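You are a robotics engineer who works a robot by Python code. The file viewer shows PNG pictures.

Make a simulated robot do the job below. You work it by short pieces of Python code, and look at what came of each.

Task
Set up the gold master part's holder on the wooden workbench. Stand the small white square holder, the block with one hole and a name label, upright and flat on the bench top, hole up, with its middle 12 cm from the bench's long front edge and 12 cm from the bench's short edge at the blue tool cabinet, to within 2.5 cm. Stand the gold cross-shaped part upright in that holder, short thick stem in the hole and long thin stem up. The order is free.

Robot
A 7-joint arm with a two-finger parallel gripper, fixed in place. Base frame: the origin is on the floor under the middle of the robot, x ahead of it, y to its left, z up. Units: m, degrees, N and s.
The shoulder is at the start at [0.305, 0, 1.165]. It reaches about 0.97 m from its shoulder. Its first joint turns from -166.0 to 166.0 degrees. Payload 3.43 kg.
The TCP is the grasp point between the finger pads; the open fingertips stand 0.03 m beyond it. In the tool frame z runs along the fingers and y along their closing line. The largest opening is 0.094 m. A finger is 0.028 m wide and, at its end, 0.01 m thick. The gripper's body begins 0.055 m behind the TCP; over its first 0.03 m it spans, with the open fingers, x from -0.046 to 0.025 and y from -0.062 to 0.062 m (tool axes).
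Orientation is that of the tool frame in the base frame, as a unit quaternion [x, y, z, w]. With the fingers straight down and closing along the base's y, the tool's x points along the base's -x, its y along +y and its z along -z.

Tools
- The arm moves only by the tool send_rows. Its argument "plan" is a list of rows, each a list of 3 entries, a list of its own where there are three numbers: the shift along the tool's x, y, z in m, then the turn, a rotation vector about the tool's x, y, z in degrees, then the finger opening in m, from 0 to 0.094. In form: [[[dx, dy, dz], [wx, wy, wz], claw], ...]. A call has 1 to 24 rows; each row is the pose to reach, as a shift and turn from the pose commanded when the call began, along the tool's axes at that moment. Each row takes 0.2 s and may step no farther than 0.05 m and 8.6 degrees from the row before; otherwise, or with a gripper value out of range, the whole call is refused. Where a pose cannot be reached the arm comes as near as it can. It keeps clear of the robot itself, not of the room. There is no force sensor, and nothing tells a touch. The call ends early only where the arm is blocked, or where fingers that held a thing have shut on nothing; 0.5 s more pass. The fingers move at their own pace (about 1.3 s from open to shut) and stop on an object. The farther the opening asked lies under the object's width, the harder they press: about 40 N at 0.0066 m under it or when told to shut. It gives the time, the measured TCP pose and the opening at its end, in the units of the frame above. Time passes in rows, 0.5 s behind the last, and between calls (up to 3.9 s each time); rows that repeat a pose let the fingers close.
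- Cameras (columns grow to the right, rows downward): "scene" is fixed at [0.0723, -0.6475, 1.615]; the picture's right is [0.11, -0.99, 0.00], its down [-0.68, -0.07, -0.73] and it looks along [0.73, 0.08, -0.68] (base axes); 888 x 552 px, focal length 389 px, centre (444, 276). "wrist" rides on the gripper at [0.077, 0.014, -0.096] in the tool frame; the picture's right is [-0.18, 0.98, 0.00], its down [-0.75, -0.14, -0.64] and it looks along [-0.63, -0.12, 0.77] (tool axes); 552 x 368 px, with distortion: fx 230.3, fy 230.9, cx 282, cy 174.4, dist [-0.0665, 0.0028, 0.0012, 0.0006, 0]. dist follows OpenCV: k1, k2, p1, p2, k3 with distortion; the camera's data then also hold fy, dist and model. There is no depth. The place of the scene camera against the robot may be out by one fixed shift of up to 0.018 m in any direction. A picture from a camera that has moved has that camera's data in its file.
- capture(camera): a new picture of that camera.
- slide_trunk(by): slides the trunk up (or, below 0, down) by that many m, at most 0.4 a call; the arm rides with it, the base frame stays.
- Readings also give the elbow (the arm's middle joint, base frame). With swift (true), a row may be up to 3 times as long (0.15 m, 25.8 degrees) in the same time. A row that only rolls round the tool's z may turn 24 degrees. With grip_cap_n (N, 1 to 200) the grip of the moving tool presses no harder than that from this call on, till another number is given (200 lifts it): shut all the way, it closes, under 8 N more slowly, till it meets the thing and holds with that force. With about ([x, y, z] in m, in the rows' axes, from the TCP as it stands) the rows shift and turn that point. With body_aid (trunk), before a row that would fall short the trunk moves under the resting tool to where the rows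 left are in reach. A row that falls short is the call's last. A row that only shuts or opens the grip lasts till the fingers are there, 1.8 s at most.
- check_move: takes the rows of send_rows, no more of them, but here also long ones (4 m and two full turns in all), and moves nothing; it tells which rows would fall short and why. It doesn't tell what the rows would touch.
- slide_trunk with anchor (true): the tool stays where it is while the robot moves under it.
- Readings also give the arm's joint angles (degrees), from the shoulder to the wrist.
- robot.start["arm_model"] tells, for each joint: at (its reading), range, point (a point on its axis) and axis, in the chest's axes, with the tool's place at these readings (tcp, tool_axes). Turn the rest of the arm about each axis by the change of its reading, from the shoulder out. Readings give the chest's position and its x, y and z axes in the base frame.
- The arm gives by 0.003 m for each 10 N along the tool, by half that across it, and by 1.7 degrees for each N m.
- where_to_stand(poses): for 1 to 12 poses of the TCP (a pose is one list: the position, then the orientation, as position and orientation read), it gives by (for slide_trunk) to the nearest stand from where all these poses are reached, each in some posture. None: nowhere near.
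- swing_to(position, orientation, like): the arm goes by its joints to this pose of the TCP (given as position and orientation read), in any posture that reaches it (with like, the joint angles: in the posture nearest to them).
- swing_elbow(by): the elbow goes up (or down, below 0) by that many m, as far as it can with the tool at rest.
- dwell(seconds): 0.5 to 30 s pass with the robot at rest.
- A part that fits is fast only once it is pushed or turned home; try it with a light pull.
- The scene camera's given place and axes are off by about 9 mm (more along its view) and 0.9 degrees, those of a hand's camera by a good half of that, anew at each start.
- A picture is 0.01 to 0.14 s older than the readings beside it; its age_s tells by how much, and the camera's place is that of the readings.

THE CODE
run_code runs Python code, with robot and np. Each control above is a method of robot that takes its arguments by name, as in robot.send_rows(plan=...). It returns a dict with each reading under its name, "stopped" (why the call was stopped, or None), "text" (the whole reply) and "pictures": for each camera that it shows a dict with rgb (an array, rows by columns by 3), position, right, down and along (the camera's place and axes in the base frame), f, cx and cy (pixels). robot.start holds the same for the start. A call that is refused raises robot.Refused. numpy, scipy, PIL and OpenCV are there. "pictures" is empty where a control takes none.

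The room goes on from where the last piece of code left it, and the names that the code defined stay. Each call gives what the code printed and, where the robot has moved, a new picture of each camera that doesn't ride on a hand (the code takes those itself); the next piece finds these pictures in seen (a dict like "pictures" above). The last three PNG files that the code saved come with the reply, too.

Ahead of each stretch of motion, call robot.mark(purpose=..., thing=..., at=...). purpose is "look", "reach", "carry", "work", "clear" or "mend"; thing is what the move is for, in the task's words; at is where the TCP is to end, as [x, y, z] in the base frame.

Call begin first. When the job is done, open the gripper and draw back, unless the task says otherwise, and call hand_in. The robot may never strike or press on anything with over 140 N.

Request:
begin()

```text
The code runs in /workdir/runs/start0.
time: 0.0
position: [0.4547, -0.3606, 1.1396]
orientation: [0.001, 1.0, 0.001, -0.001]
opening: 0.0941
joint angles: [15.1, 89.9, 59.6, 123.7, -108.0, -115.0, -142.8]
elbow: [0.6849, -0.1389, 1.1851]
trunk travel left (down, up): [-0.28, 0.21]
chest position: [0.307, -0.0005, 1.1646]
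chest axes: [[1.0, -0.0002, -0.0015], [0.0002, 1.0, 0.0004], [0.0015, -0.0004, 1.0]]
at 0 s; pictures: scene
```

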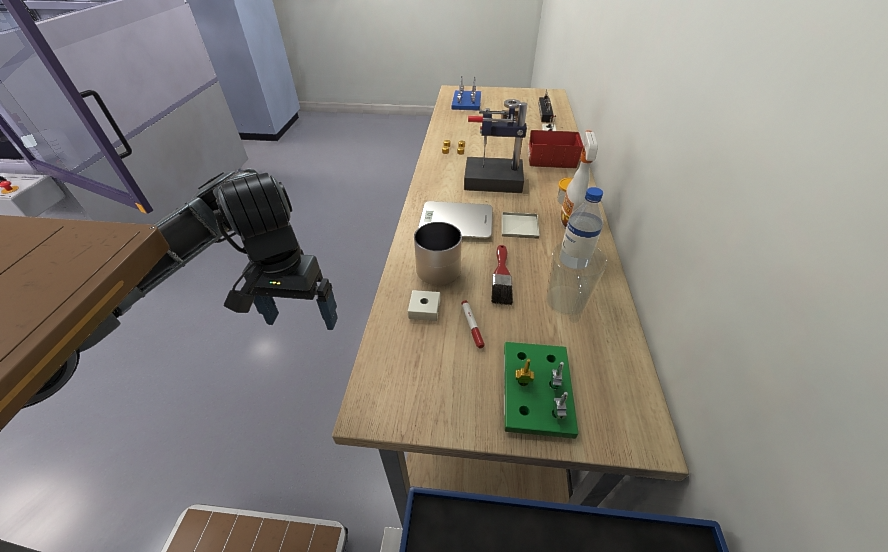

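```python
import numpy as np, cv2
from PIL import Image
s=robot.start
for k,v in s.items():
    if k!='pictures': print(k,v)
for c,p in s['pictures'].items():
    print(c,{k:v for k,v in p.items() if k!='rgb'})
sc=robot.capture(camera='scene')['pictures']['scene']
w=robot.capture(camera='wrist')['pictures']['wrist']
print({k:v for k,v in w.items() if k!='rgb'})
def crop(p,x0,y0,x1,y1,k,name):
    im=p['rgb'][y0:y1,x0:x1]
    im=cv2.resize(im,None,fx=k,fy=k,interpolation=cv2.INTER_CUBIC)
    Image.fromarray(im).save(name)
crop(sc,320,260,710,552,3,'a.png')
crop(sc,390,270,590,440,6,'b.png')
crop(w,0,0,552,368,2,'c.png')
```

```text
stopped None
text time: 0.0
position: [0.4547, -0.3606, 1.1396]
orientation: [0.001, 1.0, 0.001, -0.001]
opening: 0.0941
joint angles: [15.1, 89.9, 59.6, 123.7, -108.0, -115.0, -142.8]
elbow: [0.6849, -0.1389, 1.1851]
trunk travel left (down, up): [-0.28, 0.21]
chest position: [0.307, -0.0005, 1.1646]
chest axes: [[1.0, -0.0002, -0.0015], [0.0002, 1.0, 0.0004], [0.0015, -0.0004, 1.0]]
time 0.0
position [0.4547, -0.3606, 1.1396]
orientation [0.001, 1.0, 0.001, -0.001]
opening 0.0941
joint angles [15.1, 89.9, 59.6, 123.7, -108.0, -115.0, -142.8]
elbow [0.6849, -0.1389, 1.1851]
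trunk travel left (down, up) [-0.28, 0.21]
chest position [0.307, -0.0005, 1.1646]
chest axes [[1.0, -0.0002, -0.0015], [0.0002, 1.0, 0.0004], [0.0015, -0.0004, 1.0]]
arm_model {'at': [15.14, 89.9, 59.64, 123.74, -107.96, -114.97, -142.77], 'range': [[-164.0, 164.0], [-84.0, 124.0], [-147.0, 147.0], [2.0, 147.0], [-164.0, 164.0], [-115.0, 115.0], [-172.0, 172.0]], 'point': [[-0.0018, 0.0005, 0.1013], [-0.0017, 0.0005, 0.0013], [0.1149, -0.0311, 0.0013], [0.3783, -0.1372, 0.021], [0.3221, -0.2263, 0.08], [0.1464, -0.3593, 0.1821], [0.1465, -0.3593, 0.1121]], 'axis': [[0.0015, -0.0004, -1.0], [-0.2611, -0.9653, 0.0], [0.9653, -0.2611, -0.0001], [-0.1321, -0.488, -0.8628], [-0.7234, -0.5476, 0.4205], [-0.6038, 0.7971, -0.0009], [0.002, 0.0004, -1.0]], 'slides': [False, False, False, False, False, False, False], 'tcp': [0.1468, -0.3593, -0.0229], 'tool_axes': [[-1.0, 0.0015, -0.002], [0.0015, 1.0, 0.0004], [0.002, 0.0004, -1.0]]}
scene {'position': array([ 0.0723, -0.6475,  1.615 ]), 'right': array([ 0.1087, -0.9941,  0.    ]), 'down': array([-0.6798, -0.0744, -0.7296]), 'along': array([ 0.7253,  0.0793, -0.6839]), 'f': 389.1, 'cx': 444.0, 'cy': 276.0, 'age_s': 0.105}
wrist {'position': array([ 0.3782, -0.3458,  1.2344]), 'right': array([0.185 , 0.9827, 0.0017]), 'down': array([ 0.7533, -0.1429,  0.6418]), 'along': array([ 0.631 , -0.1175, -0.7668]), 'f': 230.3, 'cx': 282.0, 'cy': 174.4, 'fy': 230.9, 'dist': array([-0.0665,  0.0028,  0.0012,  0.0006,  0.    ]), 'model': 'radial', 'age_s': 0.123}
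{'position': array([ 0.3782, -0.3458,  1.2344]), 'right': array([0.185 , 0.9827, 0.0017]), 'down': array([ 0.7533, -0.1429,  0.6418]), 'along': array([ 0.631 , -0.1175, -0.7668]), 'f': 230.3, 'cx': 282.0, 'cy': 174.4, 'fy': 230.9, 'dist': array([-0.0665,  0.0028,  0.0012,  0.0006,  0.    ]), 'model': 'radial', 'age_s': 0.123}
at 0 s; pictures: a.png, b.png, c.png
```

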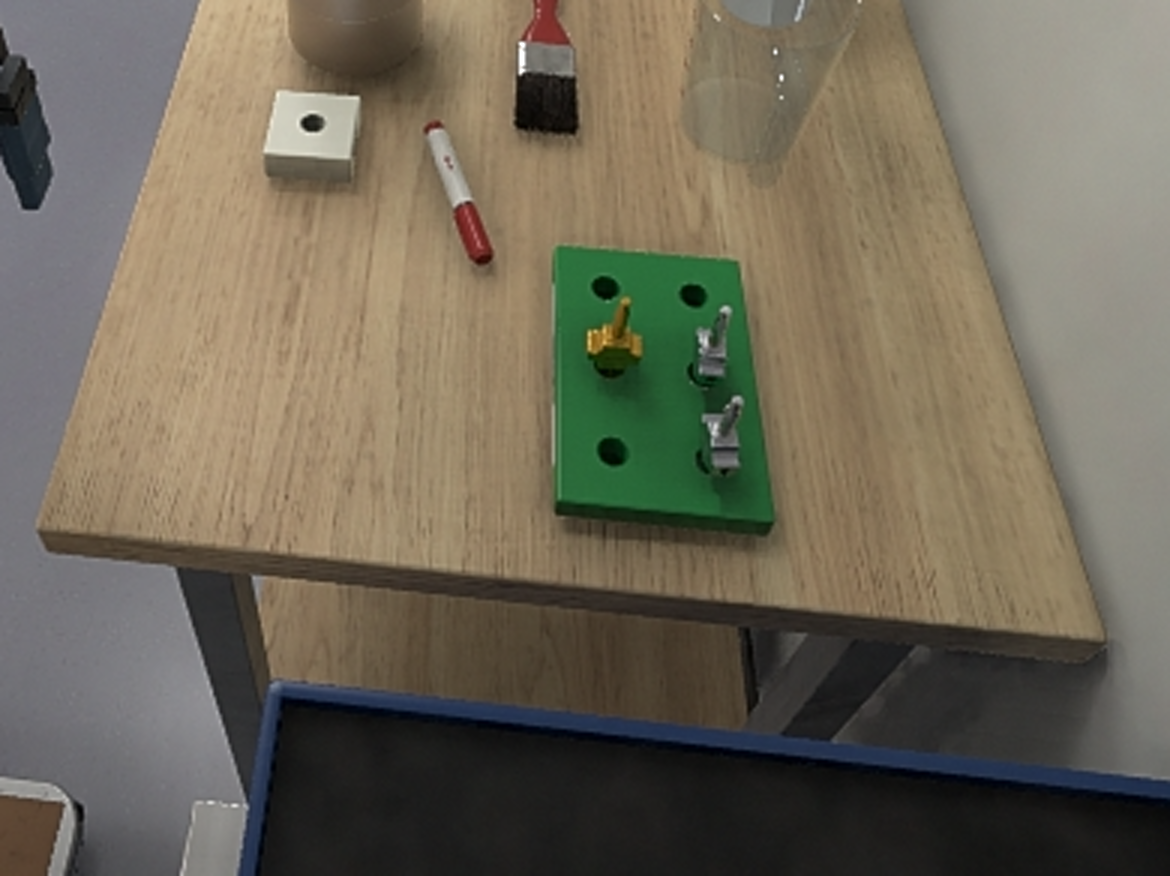

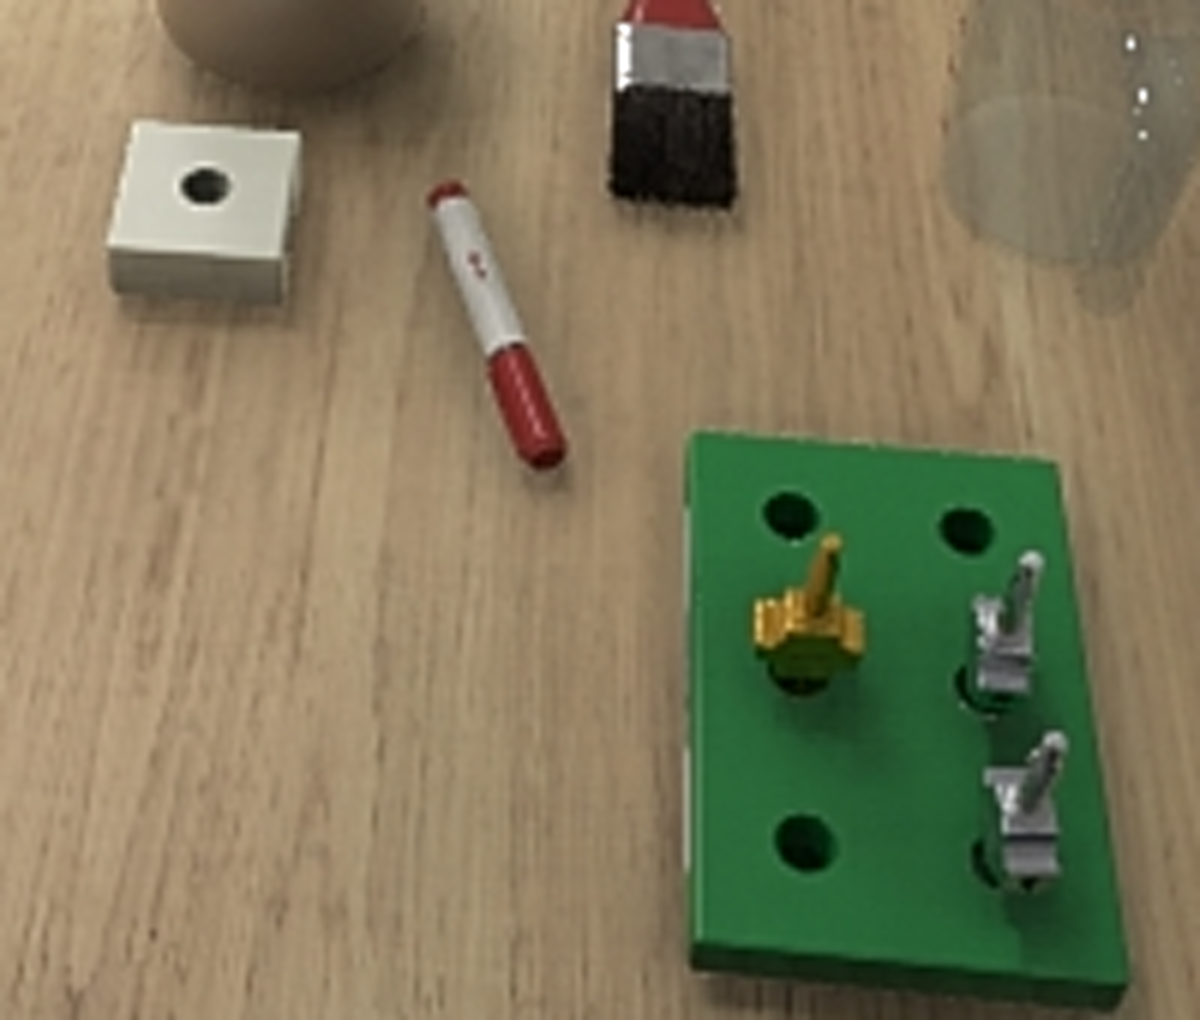

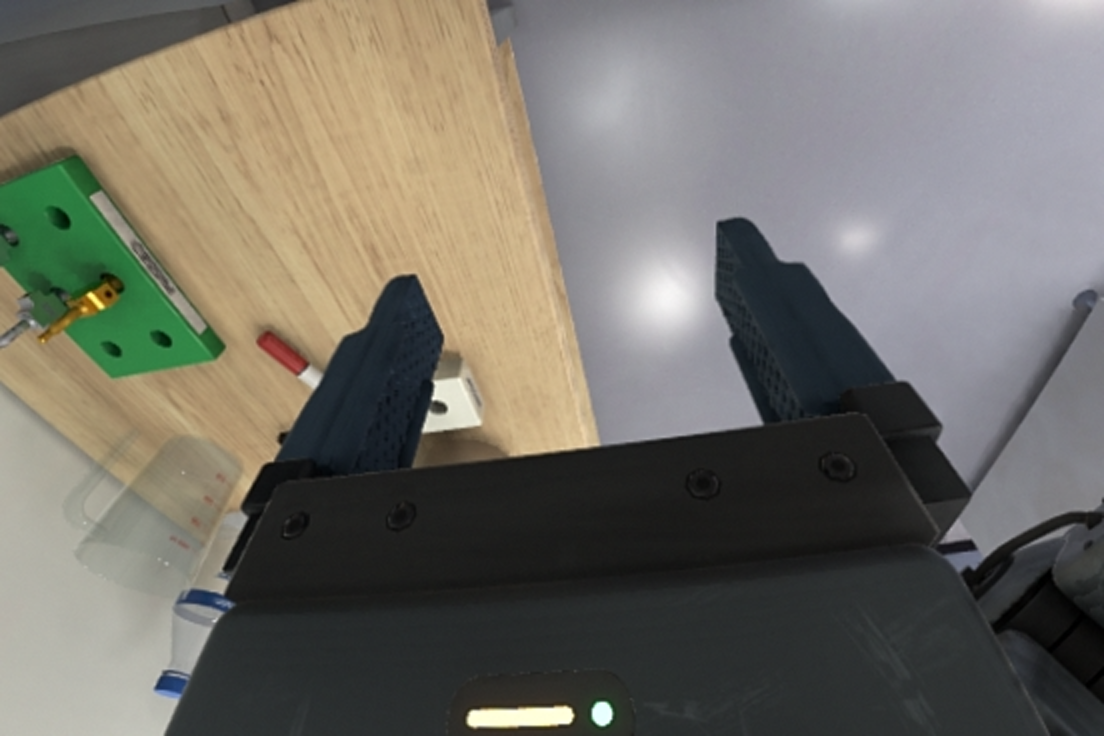

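```python
from scipy.spatial.transform import Rotation as Rot
def axes(p):
    M=np.array([p['right'],p['down'],p['along']],float).T
    U,_,Vt=np.linalg.svd(M); return U@Vt
def KK(p):
    return np.array([[p['f'],0,p['cx']],[0,p.get('fy',p['f']),p['cy']],[0,0,1.]])
def ray(p,uv):
    d=np.array(p.get('dist',np.zeros(5)),float)
    n=cv2.undistortPointsIter(np.array([[uv]],float),KK(p),d,None,None,(3,100,1e-9))[0,0]
    v=axes(p)@np.array([n[0],n[1],1.]); return np.array(p['position'],float),v/np.linalg.norm(v)
def proj(p,X):
    X=np.atleast_2d(np.array(X,float)); c=(X-np.array(p['position']))@axes(p)
    d=np.array(p.get('dist',np.zeros(5)),float)
    return cv2.projectPoints(c,np.zeros(3),np.zeros(3),KK(p),d)[0][:,0]
def onz(p,uv,z):
    o,v=ray(p,uv); return o+v*(z-o[2])/v[2]
def tri(*obs):
    A=np.zeros((3,3));b=np.zeros(3);rs=[]
    for p,uv in obs:
        o,v=ray(p,uv);P=np.eye(3)-np.outer(v,v);A+=P;b+=P@o;rs.append((P,o))
    X=np.linalg.solve(A,b);return X,[round(float(np.linalg.norm(P@(X-o))),4) for P,o in rs]
np.set_printoptions(precision=4,suppress=True)
B=lambda x,y:(390+(x+.5)/6-.5,270+(y+.5)/6-.5)
C=lambda x,y:((x+.5)/2-.5,(y+.5)/2-.5)
prs={'holderhole':(B(205,186),C(438,408)),'h_far_left':(B(791,514),C(161,339)),'h_far_right':(B(966,530),C(111,350)),'h_near_left':(B(805,842),C(58,217)),'goldtip':(B(831,541),C(42,339)),'rackFL':(B(693,433),C(215,358)),'rackNL':(B(694,938),C(63,160)),'marker':(B(545,460),C(263,339)),'holderFL':(B(135,122),C(481,425))}
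for k,(a,b) in prs.items(): print(k,*tri((sc,a),(w,b)))
crop(w,0,60,280,240,4,'c.png')
crop(w,200,0,300,60,8,'d.png')
```

```text
holderhole [ 0.6936 -0.5307  0.9295] [0.0104, 0.0104]
h_far_left [ 0.5615 -0.7555  0.9285] [0.0102, 0.0102]
h_far_right [ 0.5612 -0.8158  0.9299] [0.0095, 0.0095]
h_near_left [ 0.438  -0.754   0.9294] [0.0099, 0.0099]
goldtip [ 0.4996 -0.7557  1.0026] [0.0094, 0.0094]
rackFL [ 0.595  -0.7222  0.9251] [0.0108, 0.0108]
rackNL [ 0.4042 -0.7188  0.9252] [0.0111, 0.0111]
marker [ 0.5878 -0.6697  0.9145] [0.0087, 0.0087]
holderFL [ 0.7289 -0.4969  0.9267] [0.0103, 0.0103]
at 0 s; pictures: c.png, d.png
```

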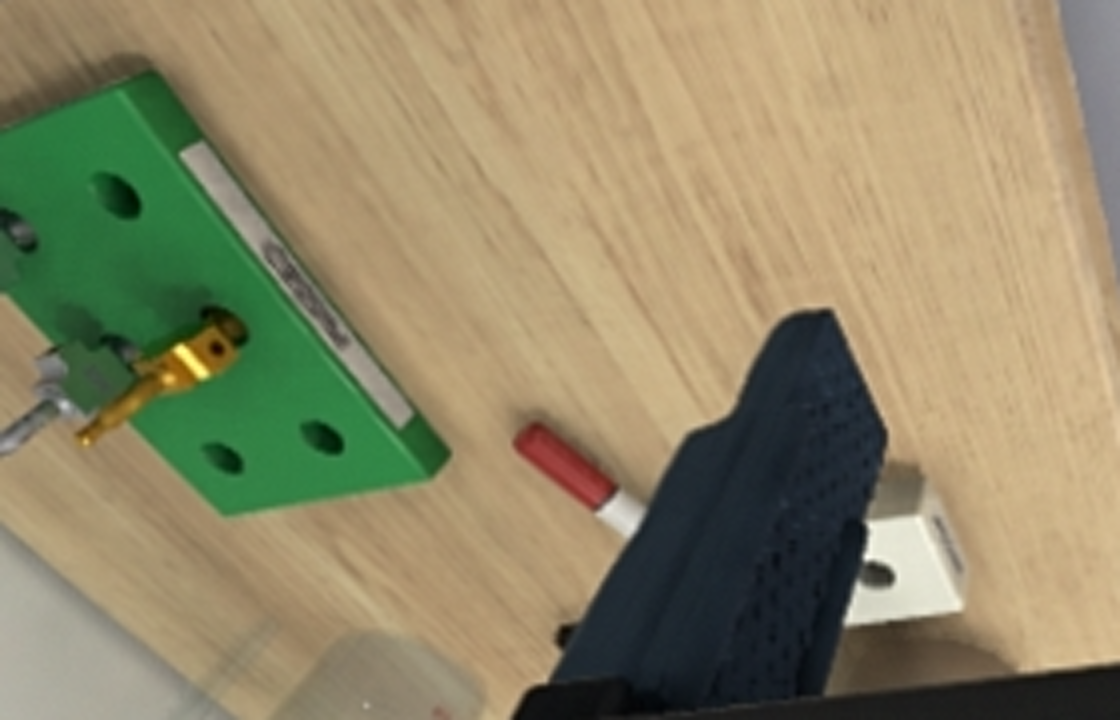

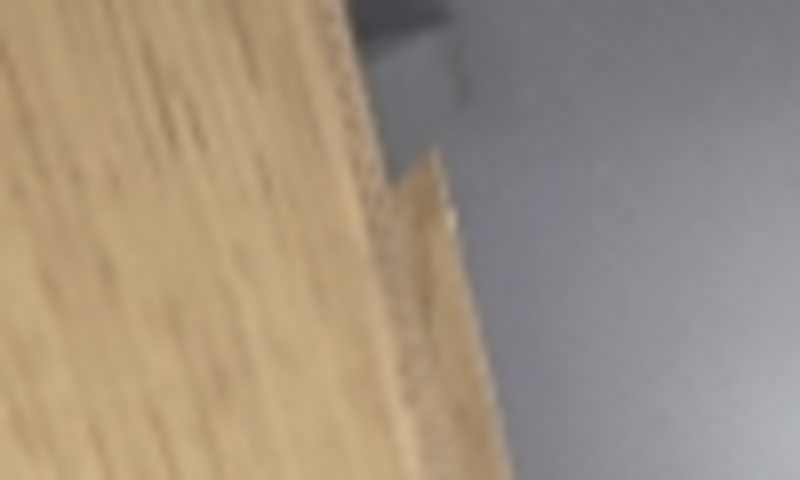

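```python
A=lambda x,y:(320+(x+.5)/3-.5,260+(y+.5)/3-.5)
for z in (0.90,):
    for n,uv in dict(NL=A(38,529),NR=A(1105,641),FL=(441,85.5),FR=(566,88.5),cupnear=B(295,95),cupL=A(289,20),cupR=A(422,25),hbL=B(114,291),hbR=B(283,302)).items(): print(n,onz(sc,uv,z))
    for uv in [(0,118),(150,55),(295,2),(487,20),(530,200),(586,440)]: print('w edge',onz(w,C(*uv),z))
for uv in [B(135,122),B(300,131),B(286,258),B(108,246),B(205,186)]: print(onz(sc,uv,.925))
P0=np.array(s['position']);R0=Rot.from_quat(s['orientation'])
for y in(-.047,.047):
    X=P0+R0.apply([0,y,.03]);print(X,proj(sc,X),proj(w,X))
crop(sc,210,230,350,340,8,'a.png')
crop(sc,395,210,475,330,8,'b.png')
crop(w,130,90,480,260,4,'c.png')
```

```text
NL [ 0.3735 -0.4048  0.9   ]
NR [ 0.3767 -1.0422  0.9   ]
FL [ 2.3864 -0.3775  0.9   ]
FR [ 2.4112 -1.0704  0.9   ]
cupnear [ 0.7932 -0.5548  0.9   ]
cupL [ 0.861  -0.4835  0.9   ]
cupR [ 0.8674 -0.6057  0.9   ]
hbL [ 0.6739 -0.4959  0.9   ]
hbR [ 0.6756 -0.564   0.9   ]
w edge [ 0.3547 -0.7673  0.9   ]
w edge [ 0.3547 -0.6182  0.9   ]
w edge [ 0.3534 -0.5069  0.9   ]
w edge [ 0.3885 -0.3952  0.9   ]
w edge [ 0.5054 -0.3955  0.9   ]
w edge [ 0.7896 -0.3978  0.9   ]
[ 0.7449 -0.4938  0.925 ]
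[ 0.7471 -0.5627  0.925 ]
[ 0.677  -0.5654  0.925 ]
[ 0.6756 -0.4948  0.925 ]
[ 0.7119 -0.5281  0.925 ]
[ 0.4545 -0.4075  1.1095] [[324.5984 331.2215]] [[211.3263 153.4773]]
[ 0.4547 -0.3135  1.1097] [[269.9966 326.2398]] [[356.333 130.382]]
at 0 s; pictures: a.png, b.png, c.png
```

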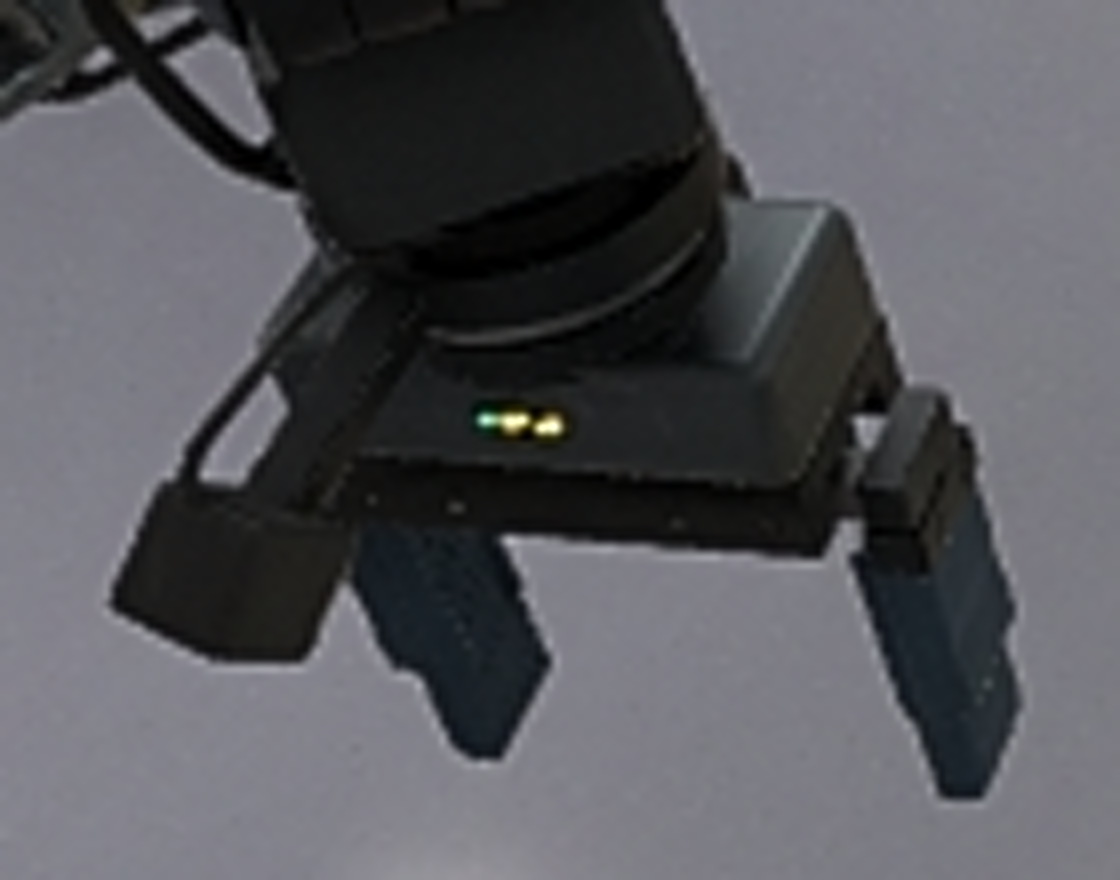

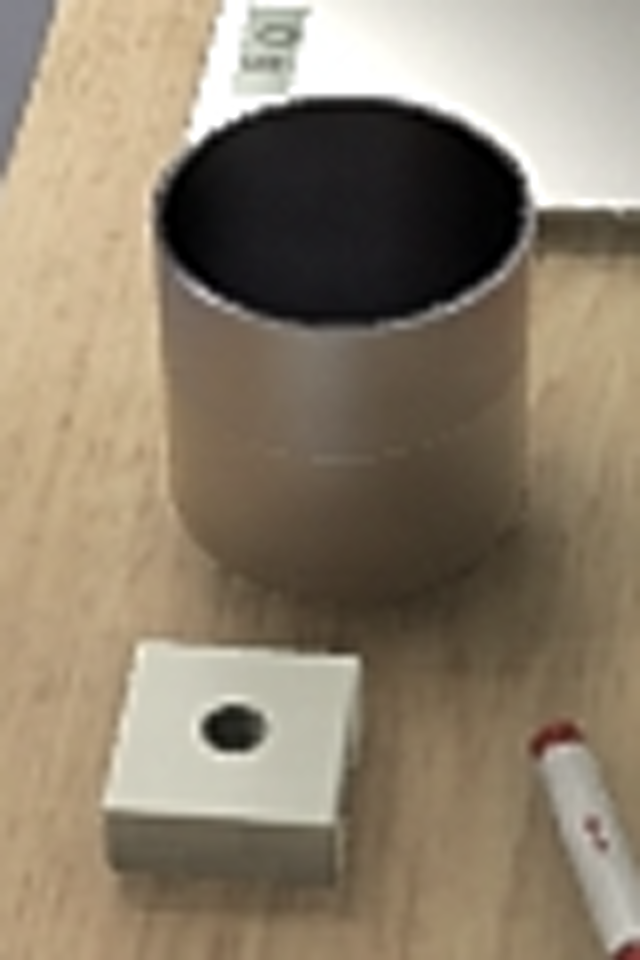

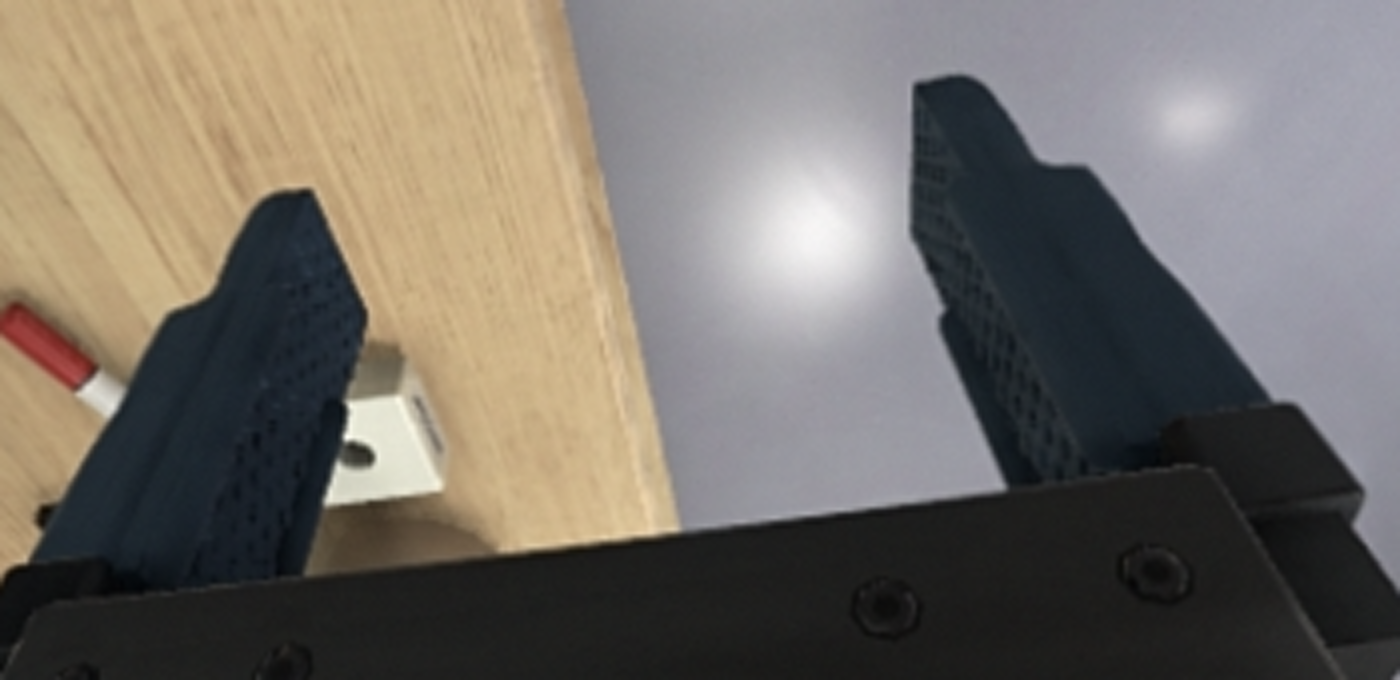

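```python
from scipy.interpolate import CubicSpline, PchipInterpolator
cmdP=np.array(s['position']);cmdR=Rot.from_quat(s['orientation']);cmdG=0.094
RD=Rot.from_quat([0,1,0,0])
def yawR(d): return Rot.from_euler('z',d,degrees=True)*RD
def mkrows(pts,R=None,g=None,n=None,vmax=0.04,gspan=(0,1)):
    R=cmdR if R is None else R; g=cmdG if g is None else g
    Q=np.vstack([cmdP]+[np.array(p,float) for p in pts])
    d=np.r_[0,np.cumsum(np.maximum(np.linalg.norm(np.diff(Q,axis=0),axis=1),1e-6))]
    f=PchipInterpolator(d,Q);u=np.linspace(0,d[-1],400);F=f(u)
    L=np.r_[0,np.cumsum(np.linalg.norm(np.diff(F,axis=0),axis=1)+1e-12)]
    rv=(cmdR.inv()*R).as_rotvec(degrees=True)
    if n is None: n=int(min(24,max(3,np.ceil(1.5*L[-1]/vmax),np.ceil(1.5*np.linalg.norm(rv)/8))))
    rows=[]
    for i in range(1,n+1):
        t=i/n;e=3*t*t-2*t**3
        p=f(np.interp(e*L[-1],L,u))
        ge=np.clip((t-gspan[0])/(gspan[1]-gspan[0]),0,1)
        rows.append([cmdR.inv().apply(p-cmdP).tolist(),(rv*e).tolist(),float(cmdG+(g-cmdG)*ge)])
    return rows,Q[-1],R,g
def go(pts,R=None,g=None,n=None,vmax=0.04,gspan=(0,1),**kw):
    global cmdP,cmdR,cmdG,last
    rows,P,R,g=mkrows(pts,R,g,n,vmax,gspan)
    last=robot.send_rows(plan=rows,**kw)
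    cmdP,cmdR,cmdG=P,R,g
    print(last['text']);print('stopped',last['stopped'],'cmd',cmdP)
    return last
def chk(poses):
    rows=[[cmdR.inv().apply(np.array(p)-cmdP).tolist(),(cmdR.inv()*R).as_rotvec(degrees=True).tolist(),cmdG] for p,R in poses]
    print(robot.check_move(plan=rows)['text'])
chk([(p,RD) for p in [(.62,-.515,1.06),(.693,-.53,.99),(.693,-.53,.935),(.68,-.53,.98),(.475,-.516,.98),(.475,-.516,.935),(.475,-.516,1.06),(.5,-.755,1.06),(.5,-.755,.975),(.5,-.755,1.05),(.475,-.516,1.05),(.475,-.516,.975),(.475,-.516,1.12)]])
```

```text
would fall short: row 8, 9, 10 (row 8: the arm is stretched; short by 0.022 m and 0.0 degrees; another posture of the arm reaches the last pose; with body_aid the robot looks for a place from which the rows are in reach)
at 0 s; pictures: scene
```

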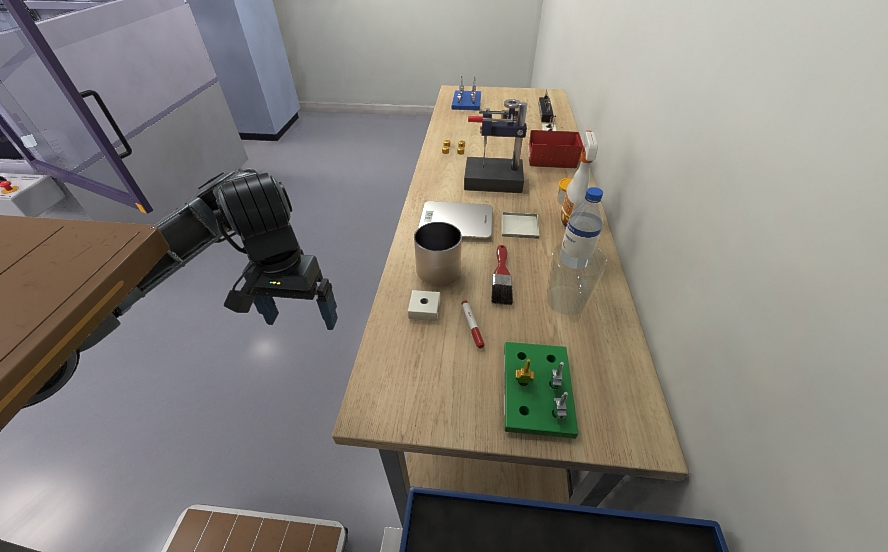

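```python
RG=Rot.from_euler('x',-20,degrees=True)*yawR(-90)
print(RG.as_matrix())
chk([(p,RD) for p in [(.62,-.515,1.06),(.693,-.53,.99),(.693,-.53,.935),(.68,-.53,.98),(.475,-.516,.98),(.475,-.516,.935),(.475,-.516,1.0)]]+[(p,RG) for p in [(.5,-.70,1.05),(.5,-.75,.967),(.5,-.75,1.03),(.475,-.512,1.03),(.475,-.512,.967),(.475,-.46,1.1)]])
```

```text
[[-0.      1.     -0.    ]
 [ 0.9397  0.     -0.342 ]
 [-0.342  -0.     -0.9397]]
every row is in reach
at 0 s; pictures: scene
```

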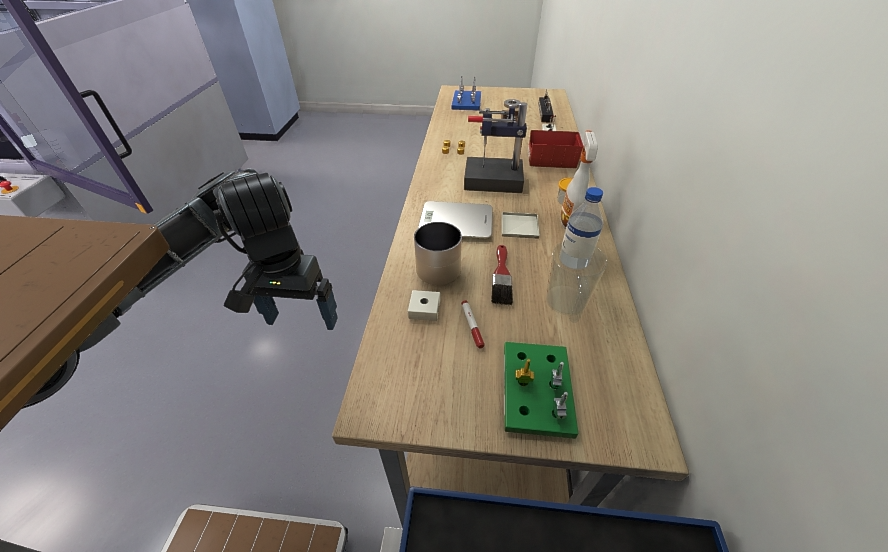

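```python
views=[dict(w=w,s=sc,P=np.array(s['position']),R=Rot.from_quat(s['orientation']),g=s['opening'])]
def snap():
    a=robot.capture(camera='wrist');b=robot.capture(camera='scene')
    r=a if 'position' in a else last
    v=dict(w=a['pictures']['wrist'],s=b['pictures']['scene'],P=np.array(r['position']),R=Rot.from_quat(r['orientation']),g=r['opening'])
    views.append(v);print('view',len(views)-1,v['P'],v['R'].as_quat(),v['g']);return v
robot.mark(purpose='reach',thing='small white square holder',at=[.655,-.525,1.02])
go([(.655,-.525,1.02)],R=RD)
v=snap()
crop(v['w'],0,0,552,368,2,'c.png')
```

```text
time: 3.4
position: [0.6551, -0.5228, 1.0199]
orientation: [0.001, 1.0, 0.001, -0.001]
opening: 0.0941
joint angles: [18.8, 94.4, 86.5, 80.2, -93.8, -94.3, -99.2]
elbow: [0.6719, -0.1672, 1.1984]
joints allow a turn about the tool's z of: [270.0, -70.0]
trunk travel left (down, up): [-0.28, 0.21]
chest position: [0.3071, -0.0007, 1.165]
chest axes: [[1.0, 0.0, -0.0016], [0.0, 1.0, 0.0006], [0.0016, -0.0006, 1.0]]
stopped None cmd [ 0.655 -0.525  1.02 ]
view 1 [ 0.6551 -0.5228  1.0199] [ 0.001  1.     0.001 -0.001] 0.0941
at 3 s; pictures: scene, c.png
```

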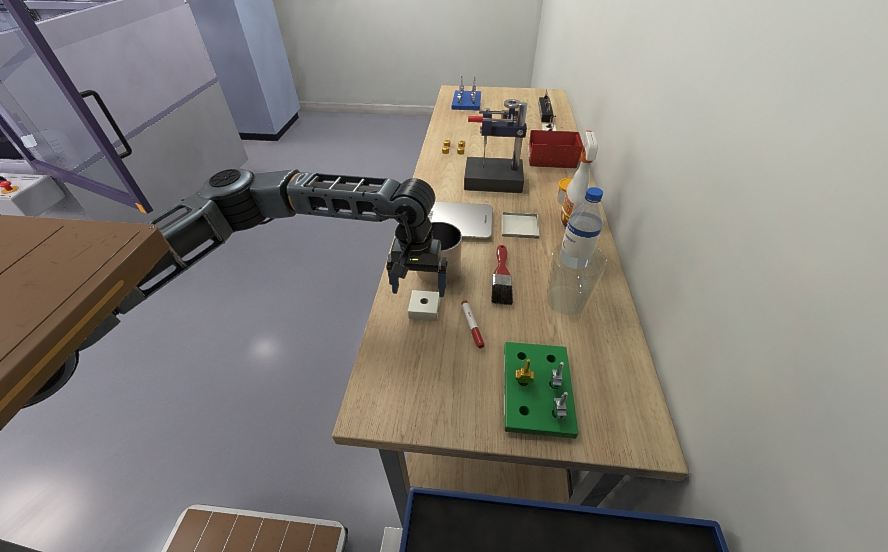

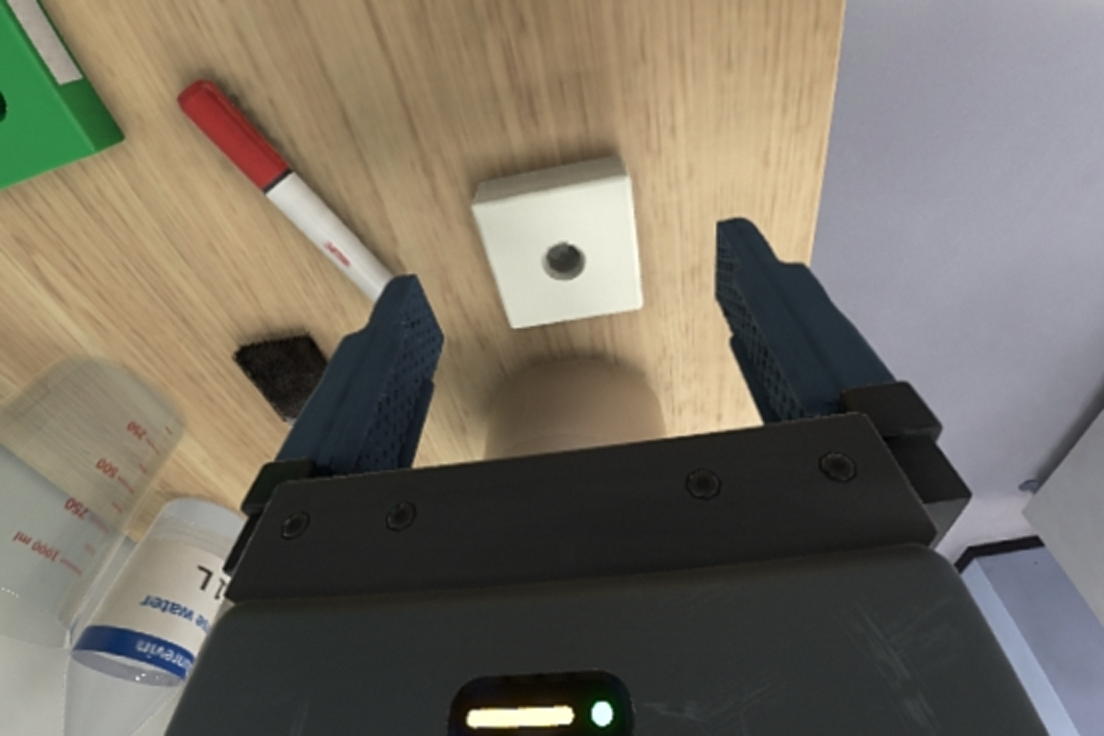

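```python
def gcrop(p,x0,y0,x1,y1,k,name=None,pts=None,step=10):
    im=cv2.resize(p['rgb'][y0:y1,x0:x1],None,fx=k,fy=k,interpolation=cv2.INTER_CUBIC).copy()
    if pts is not None:
        for q in pts:
            cv2.drawMarker(im,(int(round((q[0]-x0+.5)*k-.5)),int(round((q[1]-y0+.5)*k-.5))),(255,0,255),cv2.MARKER_CROSS,9,1)
    if name: Image.fromarray(im).save(name)
    return im
def U(x0,y0,k): return lambda x,y:(x0+(x+.5)/k-.5,y0+(y+.5)/k-.5)
gcrop(v['w'],220,65,340,175,8,'a.png')
gcrop(w,195,165,255,225,12,'b.png')
gcrop(v['s'],375,245,465,330,10,'c.png')
print({k:x for k,x in v['w'].items() if k!='rgb'})
print(tri((w,C(438,408)),(v['w'],C(564,260))))
print(tri((w,C(481,425)),(v['w'],C(642,307))))
```

```text
{'position': array([ 0.5788, -0.5082,  1.1161]), 'right': array([0.1866, 0.9825, 0.0024]), 'down': array([ 0.7535, -0.1447,  0.6412]), 'along': array([ 0.6304, -0.1178, -0.7673]), 'f': 230.3, 'cx': 282.0, 'cy': 174.4, 'fy': 230.9, 'dist': array([-0.0665,  0.0028,  0.0012,  0.0006,  0.    ]), 'model': 'radial', 'age_s': 0.108}
(array([ 0.6803, -0.5275,  0.9285]), [0.0003, 0.0003])
(array([ 0.7141, -0.4944,  0.9268]), [0.0005, 0.0005])
at 3 s; pictures: a.png, b.png, c.png
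```

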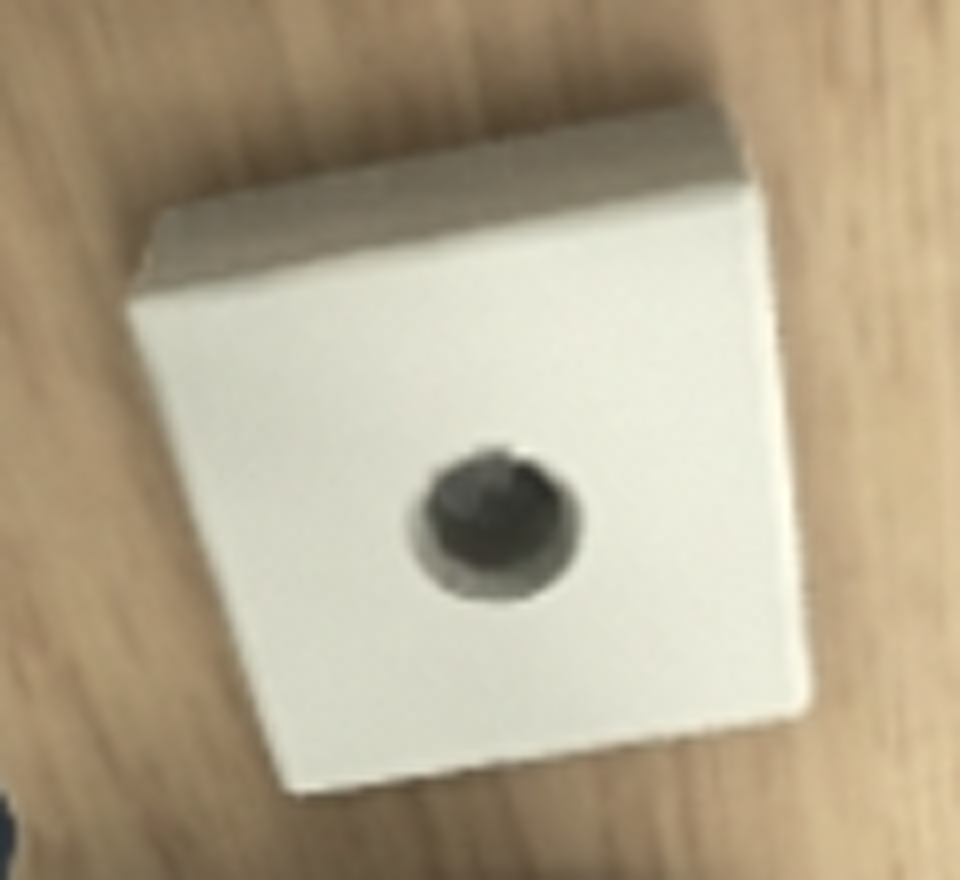

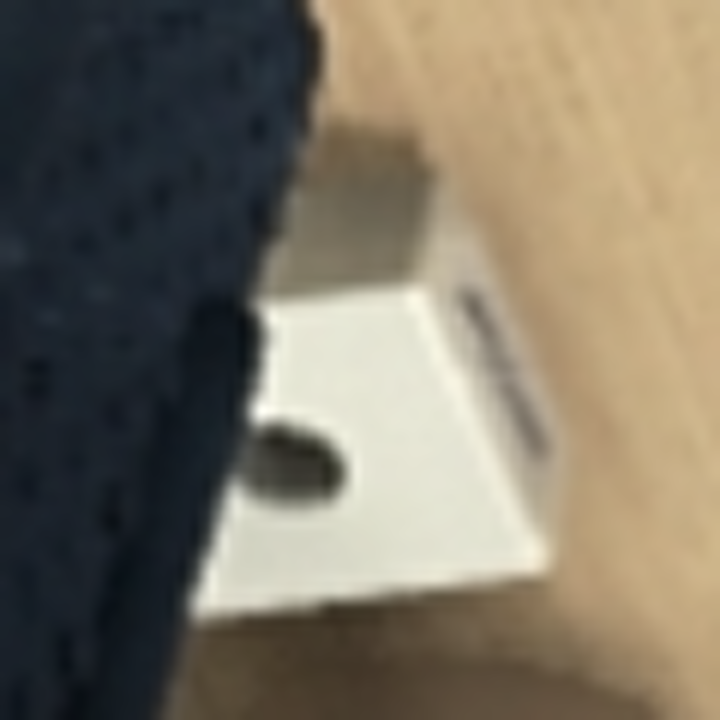

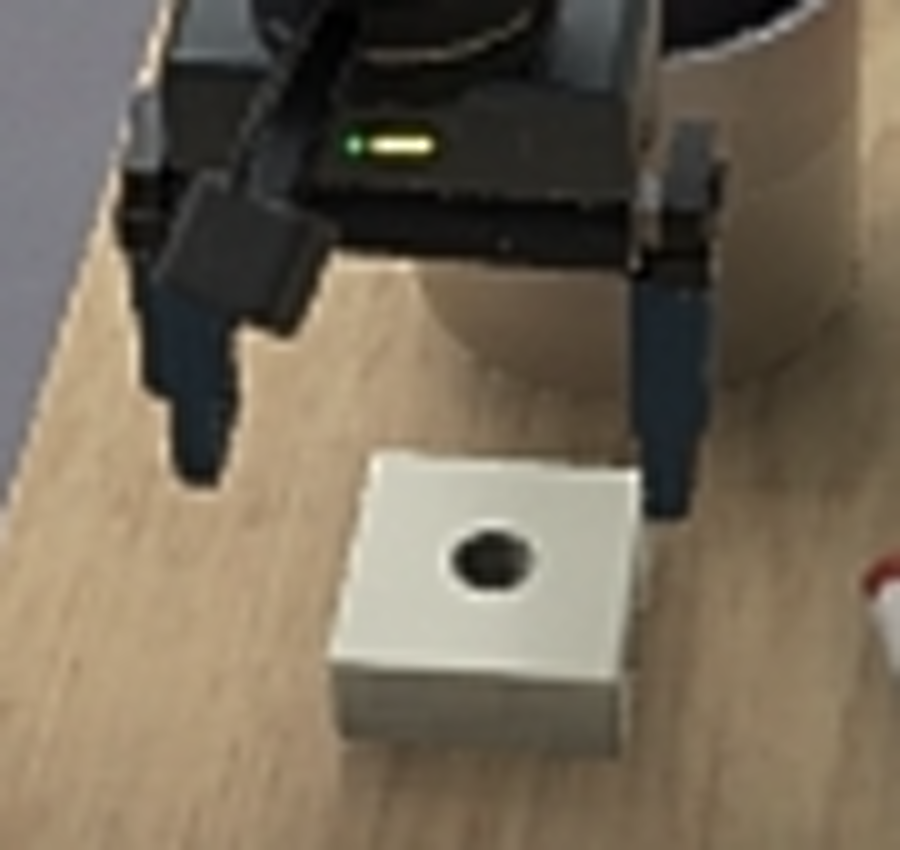

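```python
from scipy.optimize import least_squares
def corr(p,d):
    M=axes(p);q=dict(p);q['position']=np.array(p['position'])+M@d[:3]
    M=M@Rot.from_rotvec(d[3:6]).as_matrix();q['right'],q['down'],q['along']=M.T;return q
Ua=U(220,65,8);Ub=U(195,165,12);Uc=U(375,245,10);Uf=U(130,90,4);Us=U(210,230,8);Ur=U(0,60,4)
par=dict(dw=np.zeros(6),ds=np.zeros(6),fin=np.array([.014,.03,0.]),hold=np.array([.68,-.5275,0,.066,.025]),bench=np.array([.354,-.396,.90,0,.63,2.0]),
 rack=np.array([.49,-.785,0,.06,.06,.022,.095,.063]),tip=np.array([.49,-.755,1.0]))
prior=dict(dw=(np.zeros(6),np.r_[[.003]*3,[.005]*3]),ds=(np.zeros(6),np.r_[[.01]*3,[.01]*3]),fin=(np.array([.014,.03,0]),np.array([.002,.001,.0007])))
def rz(a,x,y): return np.array([np.cos(a)*x-np.sin(a)*y,np.sin(a)*x+np.cos(a)*y])
def H(i,j,k,key='hold'): return lambda q:np.r_[q[key][:2]+rz(q[key][2],i*q['hold'][3]/2,j*q['hold'][3]/2),q['bench'][2]+k*q['hold'][4]]
def RH(i,j): return lambda q:np.r_[q['rack'][:2]+rz(q['rack'][2],i*q['rack'][3],j*q['rack'][4]/2),q['bench'][2]+q['rack'][5]]
def RC(i,j,k): return lambda q:np.r_[q['rack'][:2]+rz(q['rack'][2],i*q['rack'][6],j*q['rack'][7]),q['bench'][2]+k*q['rack'][5]]
def BC(i,j): return lambda q:np.r_[q['bench'][:2]+rz(q['bench'][3],i*q['bench'][5],-j*q['bench'][4]),q['bench'][2]]
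def FT(vi,i,j): return lambda q:views[vi]['P']+views[vi]['R'].apply([i*q['fin'][0],j*(views[vi]['g']/2+q['fin'][2]),q['fin'][1]])
PT=lambda k:(lambda q:q[k])
obs=[]
def ob(vi,c,f,uv,sg=.6): obs.append((vi,c,f,np.array(uv,float),sg))
for vi in (0,1):
    for (i,j),uv in {(1,-1):(312,189),(-1,-1):(367,320),(1,1):(914,84),(-1,1):(911,232)}.items(): ob(vi,'w',FT(vi,i,j),Uf(*uv),1.)
ob(0,'s',FT(0,1,-1),Us(940,798));ob(0,'s',FT(0,1,1),Us(503,758));ob(0,'s',FT(0,-1,1),Us(551,660))
ob(1,'s',FT(1,1,1),Uc(217,488));ob(1,'s',FT(1,1,-1),Uc(648,518))
for k,uv in {(-1,-1,1):(124,300),(-1,1,1):(762,180),(1,1,1):(813,714),(1,-1,1):(288,797),(0,0,1):(495,523),(-1,-1,0):(163,209),(-1,1,0):(720,99)}.items(): ob(1,'w',H(*k),Ua(*uv))
for k,uv in {(-1,1,1):(422,284),(1,1,1):(556,572),(0,0,1):(288,466),(-1,1,0):(442,168)}.items(): ob(0,'w',H(*k),Ub(*uv))
for k,uv in {(-1,1,1):(329,659),(1,1,1):(373,452),(0,0,1):(492,560),(-1,1,0):(341,738),(-1,-1,1):(626,678),(-1,-1,0):(624,758),(1,-1,1):(648,467)}.items(): ob(1,'s',H(*k),Uc(*uv))
for k,a,b in [((1,1),(791,514),(322,437)),((1,-1),(966,530),(222,458)),((-1,1),(805,842),(116,195))]:
    ob(0,'s',RH(*k),B(*a));ob(0,'w',RH(*k),Ur(*b))
for k,a in {(1,1,1):(691,431),(1,-1,1):(1058,459),(-1,1,1):(692,938),(-1,-1,1):(1130,985),(-1,1,0):(690,968)}.items(): ob(0,'s',RC(*k),B(*a),.8)
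for k,a in {(1,1,1):(430,480),(1,-1,1):(224,518),(1,1,0):(453,455),(-1,1,0):(154,67)}.items(): ob(0,'w',RC(*k),Ur(*a),.8)
ob(1,'w',RC(1,1,0),C(125,139),1.);ob(1,'w',RC(1,1,1),C(98,152),1.)
ob(0,'s',PT('tip'),B(831,541));ob(0,'w',PT('tip'),Ur(84,439))
ob(0,'s',BC(0,0),A(37,529),.8);ob(0,'s',BC(0,1),A(1106,641),.8);ob(0,'s',BC(1,0),(441,85.5),1);ob(0,'s',BC(1,1),(566,88.5),1)
lines=[]
def obl(vi,c,f1,f2,uv,sg=1.): lines.append((vi,c,f1,f2,uv,sg))
for uv in [(0,118),(150,55),(295,2)]: obl(0,'w',BC(0,0),BC(0,1),C(*uv),1.5)
for uv in [(845,2),(826,160),(813,250)]: obl(1,'w',BC(0,0),BC(1,0),C(*uv),1.5)
def cam(q,vi,c):
    p=corr(views[vi][c],q['d'+c])
    if c=='w' and ('n%d'%vi) in q: p=corr(p,q['n%d'%vi])
    return p
def solve(show=True):
    for vi in range(len(views)):
        if 'n%d'%vi not in par: par['n%d'%vi]=np.zeros(6);prior['n%d'%vi]=(np.zeros(6),np.r_[[.0004]*3,[.0012]*3])
    ks=list(par);ix=np.cumsum([0]+[len(par[k]) for k in ks])
    un=lambda x:{k:x[ix[i]:ix[i+1]] for i,k in enumerate(ks)}
    def res(x):
        q=un(x);cs={(vi,c):cam(q,vi,c) for vi in range(len(views)) for c in 'ws'};r=[]
        for vi,c,f,uv,sg in obs: r+=list((proj(cs[vi,c],f(q))[0]-uv)/sg)
        for vi,c,f1,f2,uv,sg in lines:
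            o,d=ray(cs[vi,c],uv);n=np.cross(f1(q)-o,f2(q)-o);r.append(n@d/np.linalg.norm(n)*cs[vi,c]['f']/sg)
        for k,(m,sg) in prior.items(): r+=list((q[k]-m)/sg)
        return np.array(r)
    S=least_squares(res,np.concatenate([par[k] for k in ks]),x_scale=.01,loss='soft_l1',f_scale=2)
    par.update(un(S.x));sd=un(np.sqrt(np.diag(np.linalg.pinv(S.jac.T@S.jac))))
    for k in ks:
        if k[0]!='n':print(k,par[k],'+-',sd[k])
    r=S.fun[:2*len(obs)].reshape(-1,2);print('rms',np.sqrt((r**2).mean()),[(i,obs[i][0],obs[i][1],r[i].round(1)) for i in range(len(obs)) if np.abs(r[i]).max()>2],S.fun[2*len(obs):2*len(obs)+len(lines)].round(1))
solve()
print('cup near',onz(cam(par,1,'w'),C(568,357),par['bench'][2]))
```

```text
dw [-0.0028 -0.0003 -0.0027 -0.0005  0.007   0.0041] +- [0.0006 0.0008 0.0016 0.0027 0.0028 0.0028]
ds [-0.0006 -0.0029 -0.0113 -0.0254 -0.0034  0.0066] +- [0.0041 0.0028 0.0027 0.0032 0.0045 0.003 ]
fin [0.0135 0.0303 0.0004] +- [0.0003 0.001  0.0004]
hold [ 0.68   -0.5285  0.004   0.0682  0.0281] +- [0.0011 0.0004 0.0055 0.0005 0.0009]
bench [ 0.3514 -0.3992  0.8991  0.001   0.6423  1.8707] +- [0.0017 0.0017 0.002  0.0039 0.0031 0.016 ]
rack [ 0.4914 -0.7878  0.0012  0.0618  0.0615  0.0194  0.097   0.066 ] +- [0.0012 0.0015 0.0055 0.0005 0.0012 0.001  0.0005 0.0006]
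tip [ 0.4918 -0.757   0.9951] +- [0.0014 0.0019 0.0022]
rms 0.4522467577572215 [] [-0.6 -0.7 -0.2  0.  -0.3 -0.4]
cup near [ 0.7628 -0.5412  0.8991]
at 3 s; pictures: none, as the robot has not moved
```

```python
cmdP=np.array([.655,-.523,1.02])
def grip(g,**kw):
    global cmdG,last
    last=robot.send_rows(plan=[[[0,0,0],[0,0,0],g]],**kw);cmdG=g;print(last['text'],last['stopped'])
robot.mark(purpose='reach',thing='small white square holder',at=[.68,-.5285,.936])
go([(.678,-.528,.975),(.68,-.5285,.936)],n=7)
if last['stopped'] is None and np.linalg.norm(np.array(last['position'])-cmdP)<.004:
    v=snap();crop(v['w'],0,0,552,368,2,'a.png')
    grip(0.0,grip_cap_n=25)
v=snap();crop(v['w'],0,0,552,368,2,'c.png')
```

```text
time: 5.1
position: [0.6796, -0.5287, 0.9369]
orientation: [0.001, 1.0, 0.001, -0.001]
opening: 0.0941
joint angles: [19.4, 88.4, 90.8, 75.8, -88.6, -88.9, -95.1]
elbow: [0.6722, -0.1706, 1.154]
joints allow a turn about the tool's z of: [260.0, -80.0]
trunk travel left (down, up): [-0.28, 0.21]
chest position: [0.3066, -0.0011, 1.1638]
chest axes: [[1.0, 0.0, -0.0016], [0.0, 1.0, 0.0006], [0.0016, -0.0006, 1.0]]
stopped None cmd [ 0.68   -0.5285  0.936 ]
view 2 [ 0.6796 -0.5287  0.9369] [ 0.001  1.     0.001 -0.001] 0.0941
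time: 6.4
position: [0.6784, -0.5293, 0.9361]
orientation: [0.0, 1.0, -0.001, 0.0]
opening: 0.07
joint angles: [19.2, 88.3, 90.8, 76.2, -88.4, -88.8, -95.4]
elbow: [0.6742, -0.1674, 1.1514]
joints allow a turn about the tool's z of: [260.0, -80.0]
trunk travel left (down, up): [-0.28, 0.21]
chest position: [0.3066, -0.0012, 1.1638]
chest axes: [[1.0, 0.0, -0.0016], [0.0, 1.0, 0.0007], [0.0016, -0.0007, 1.0]] None
view 3 [ 0.6784 -0.5293  0.9361] [ 0.     1.    -0.001  0.   ] 0.07
at 6 s; pictures: scene, a.png, c.png
```

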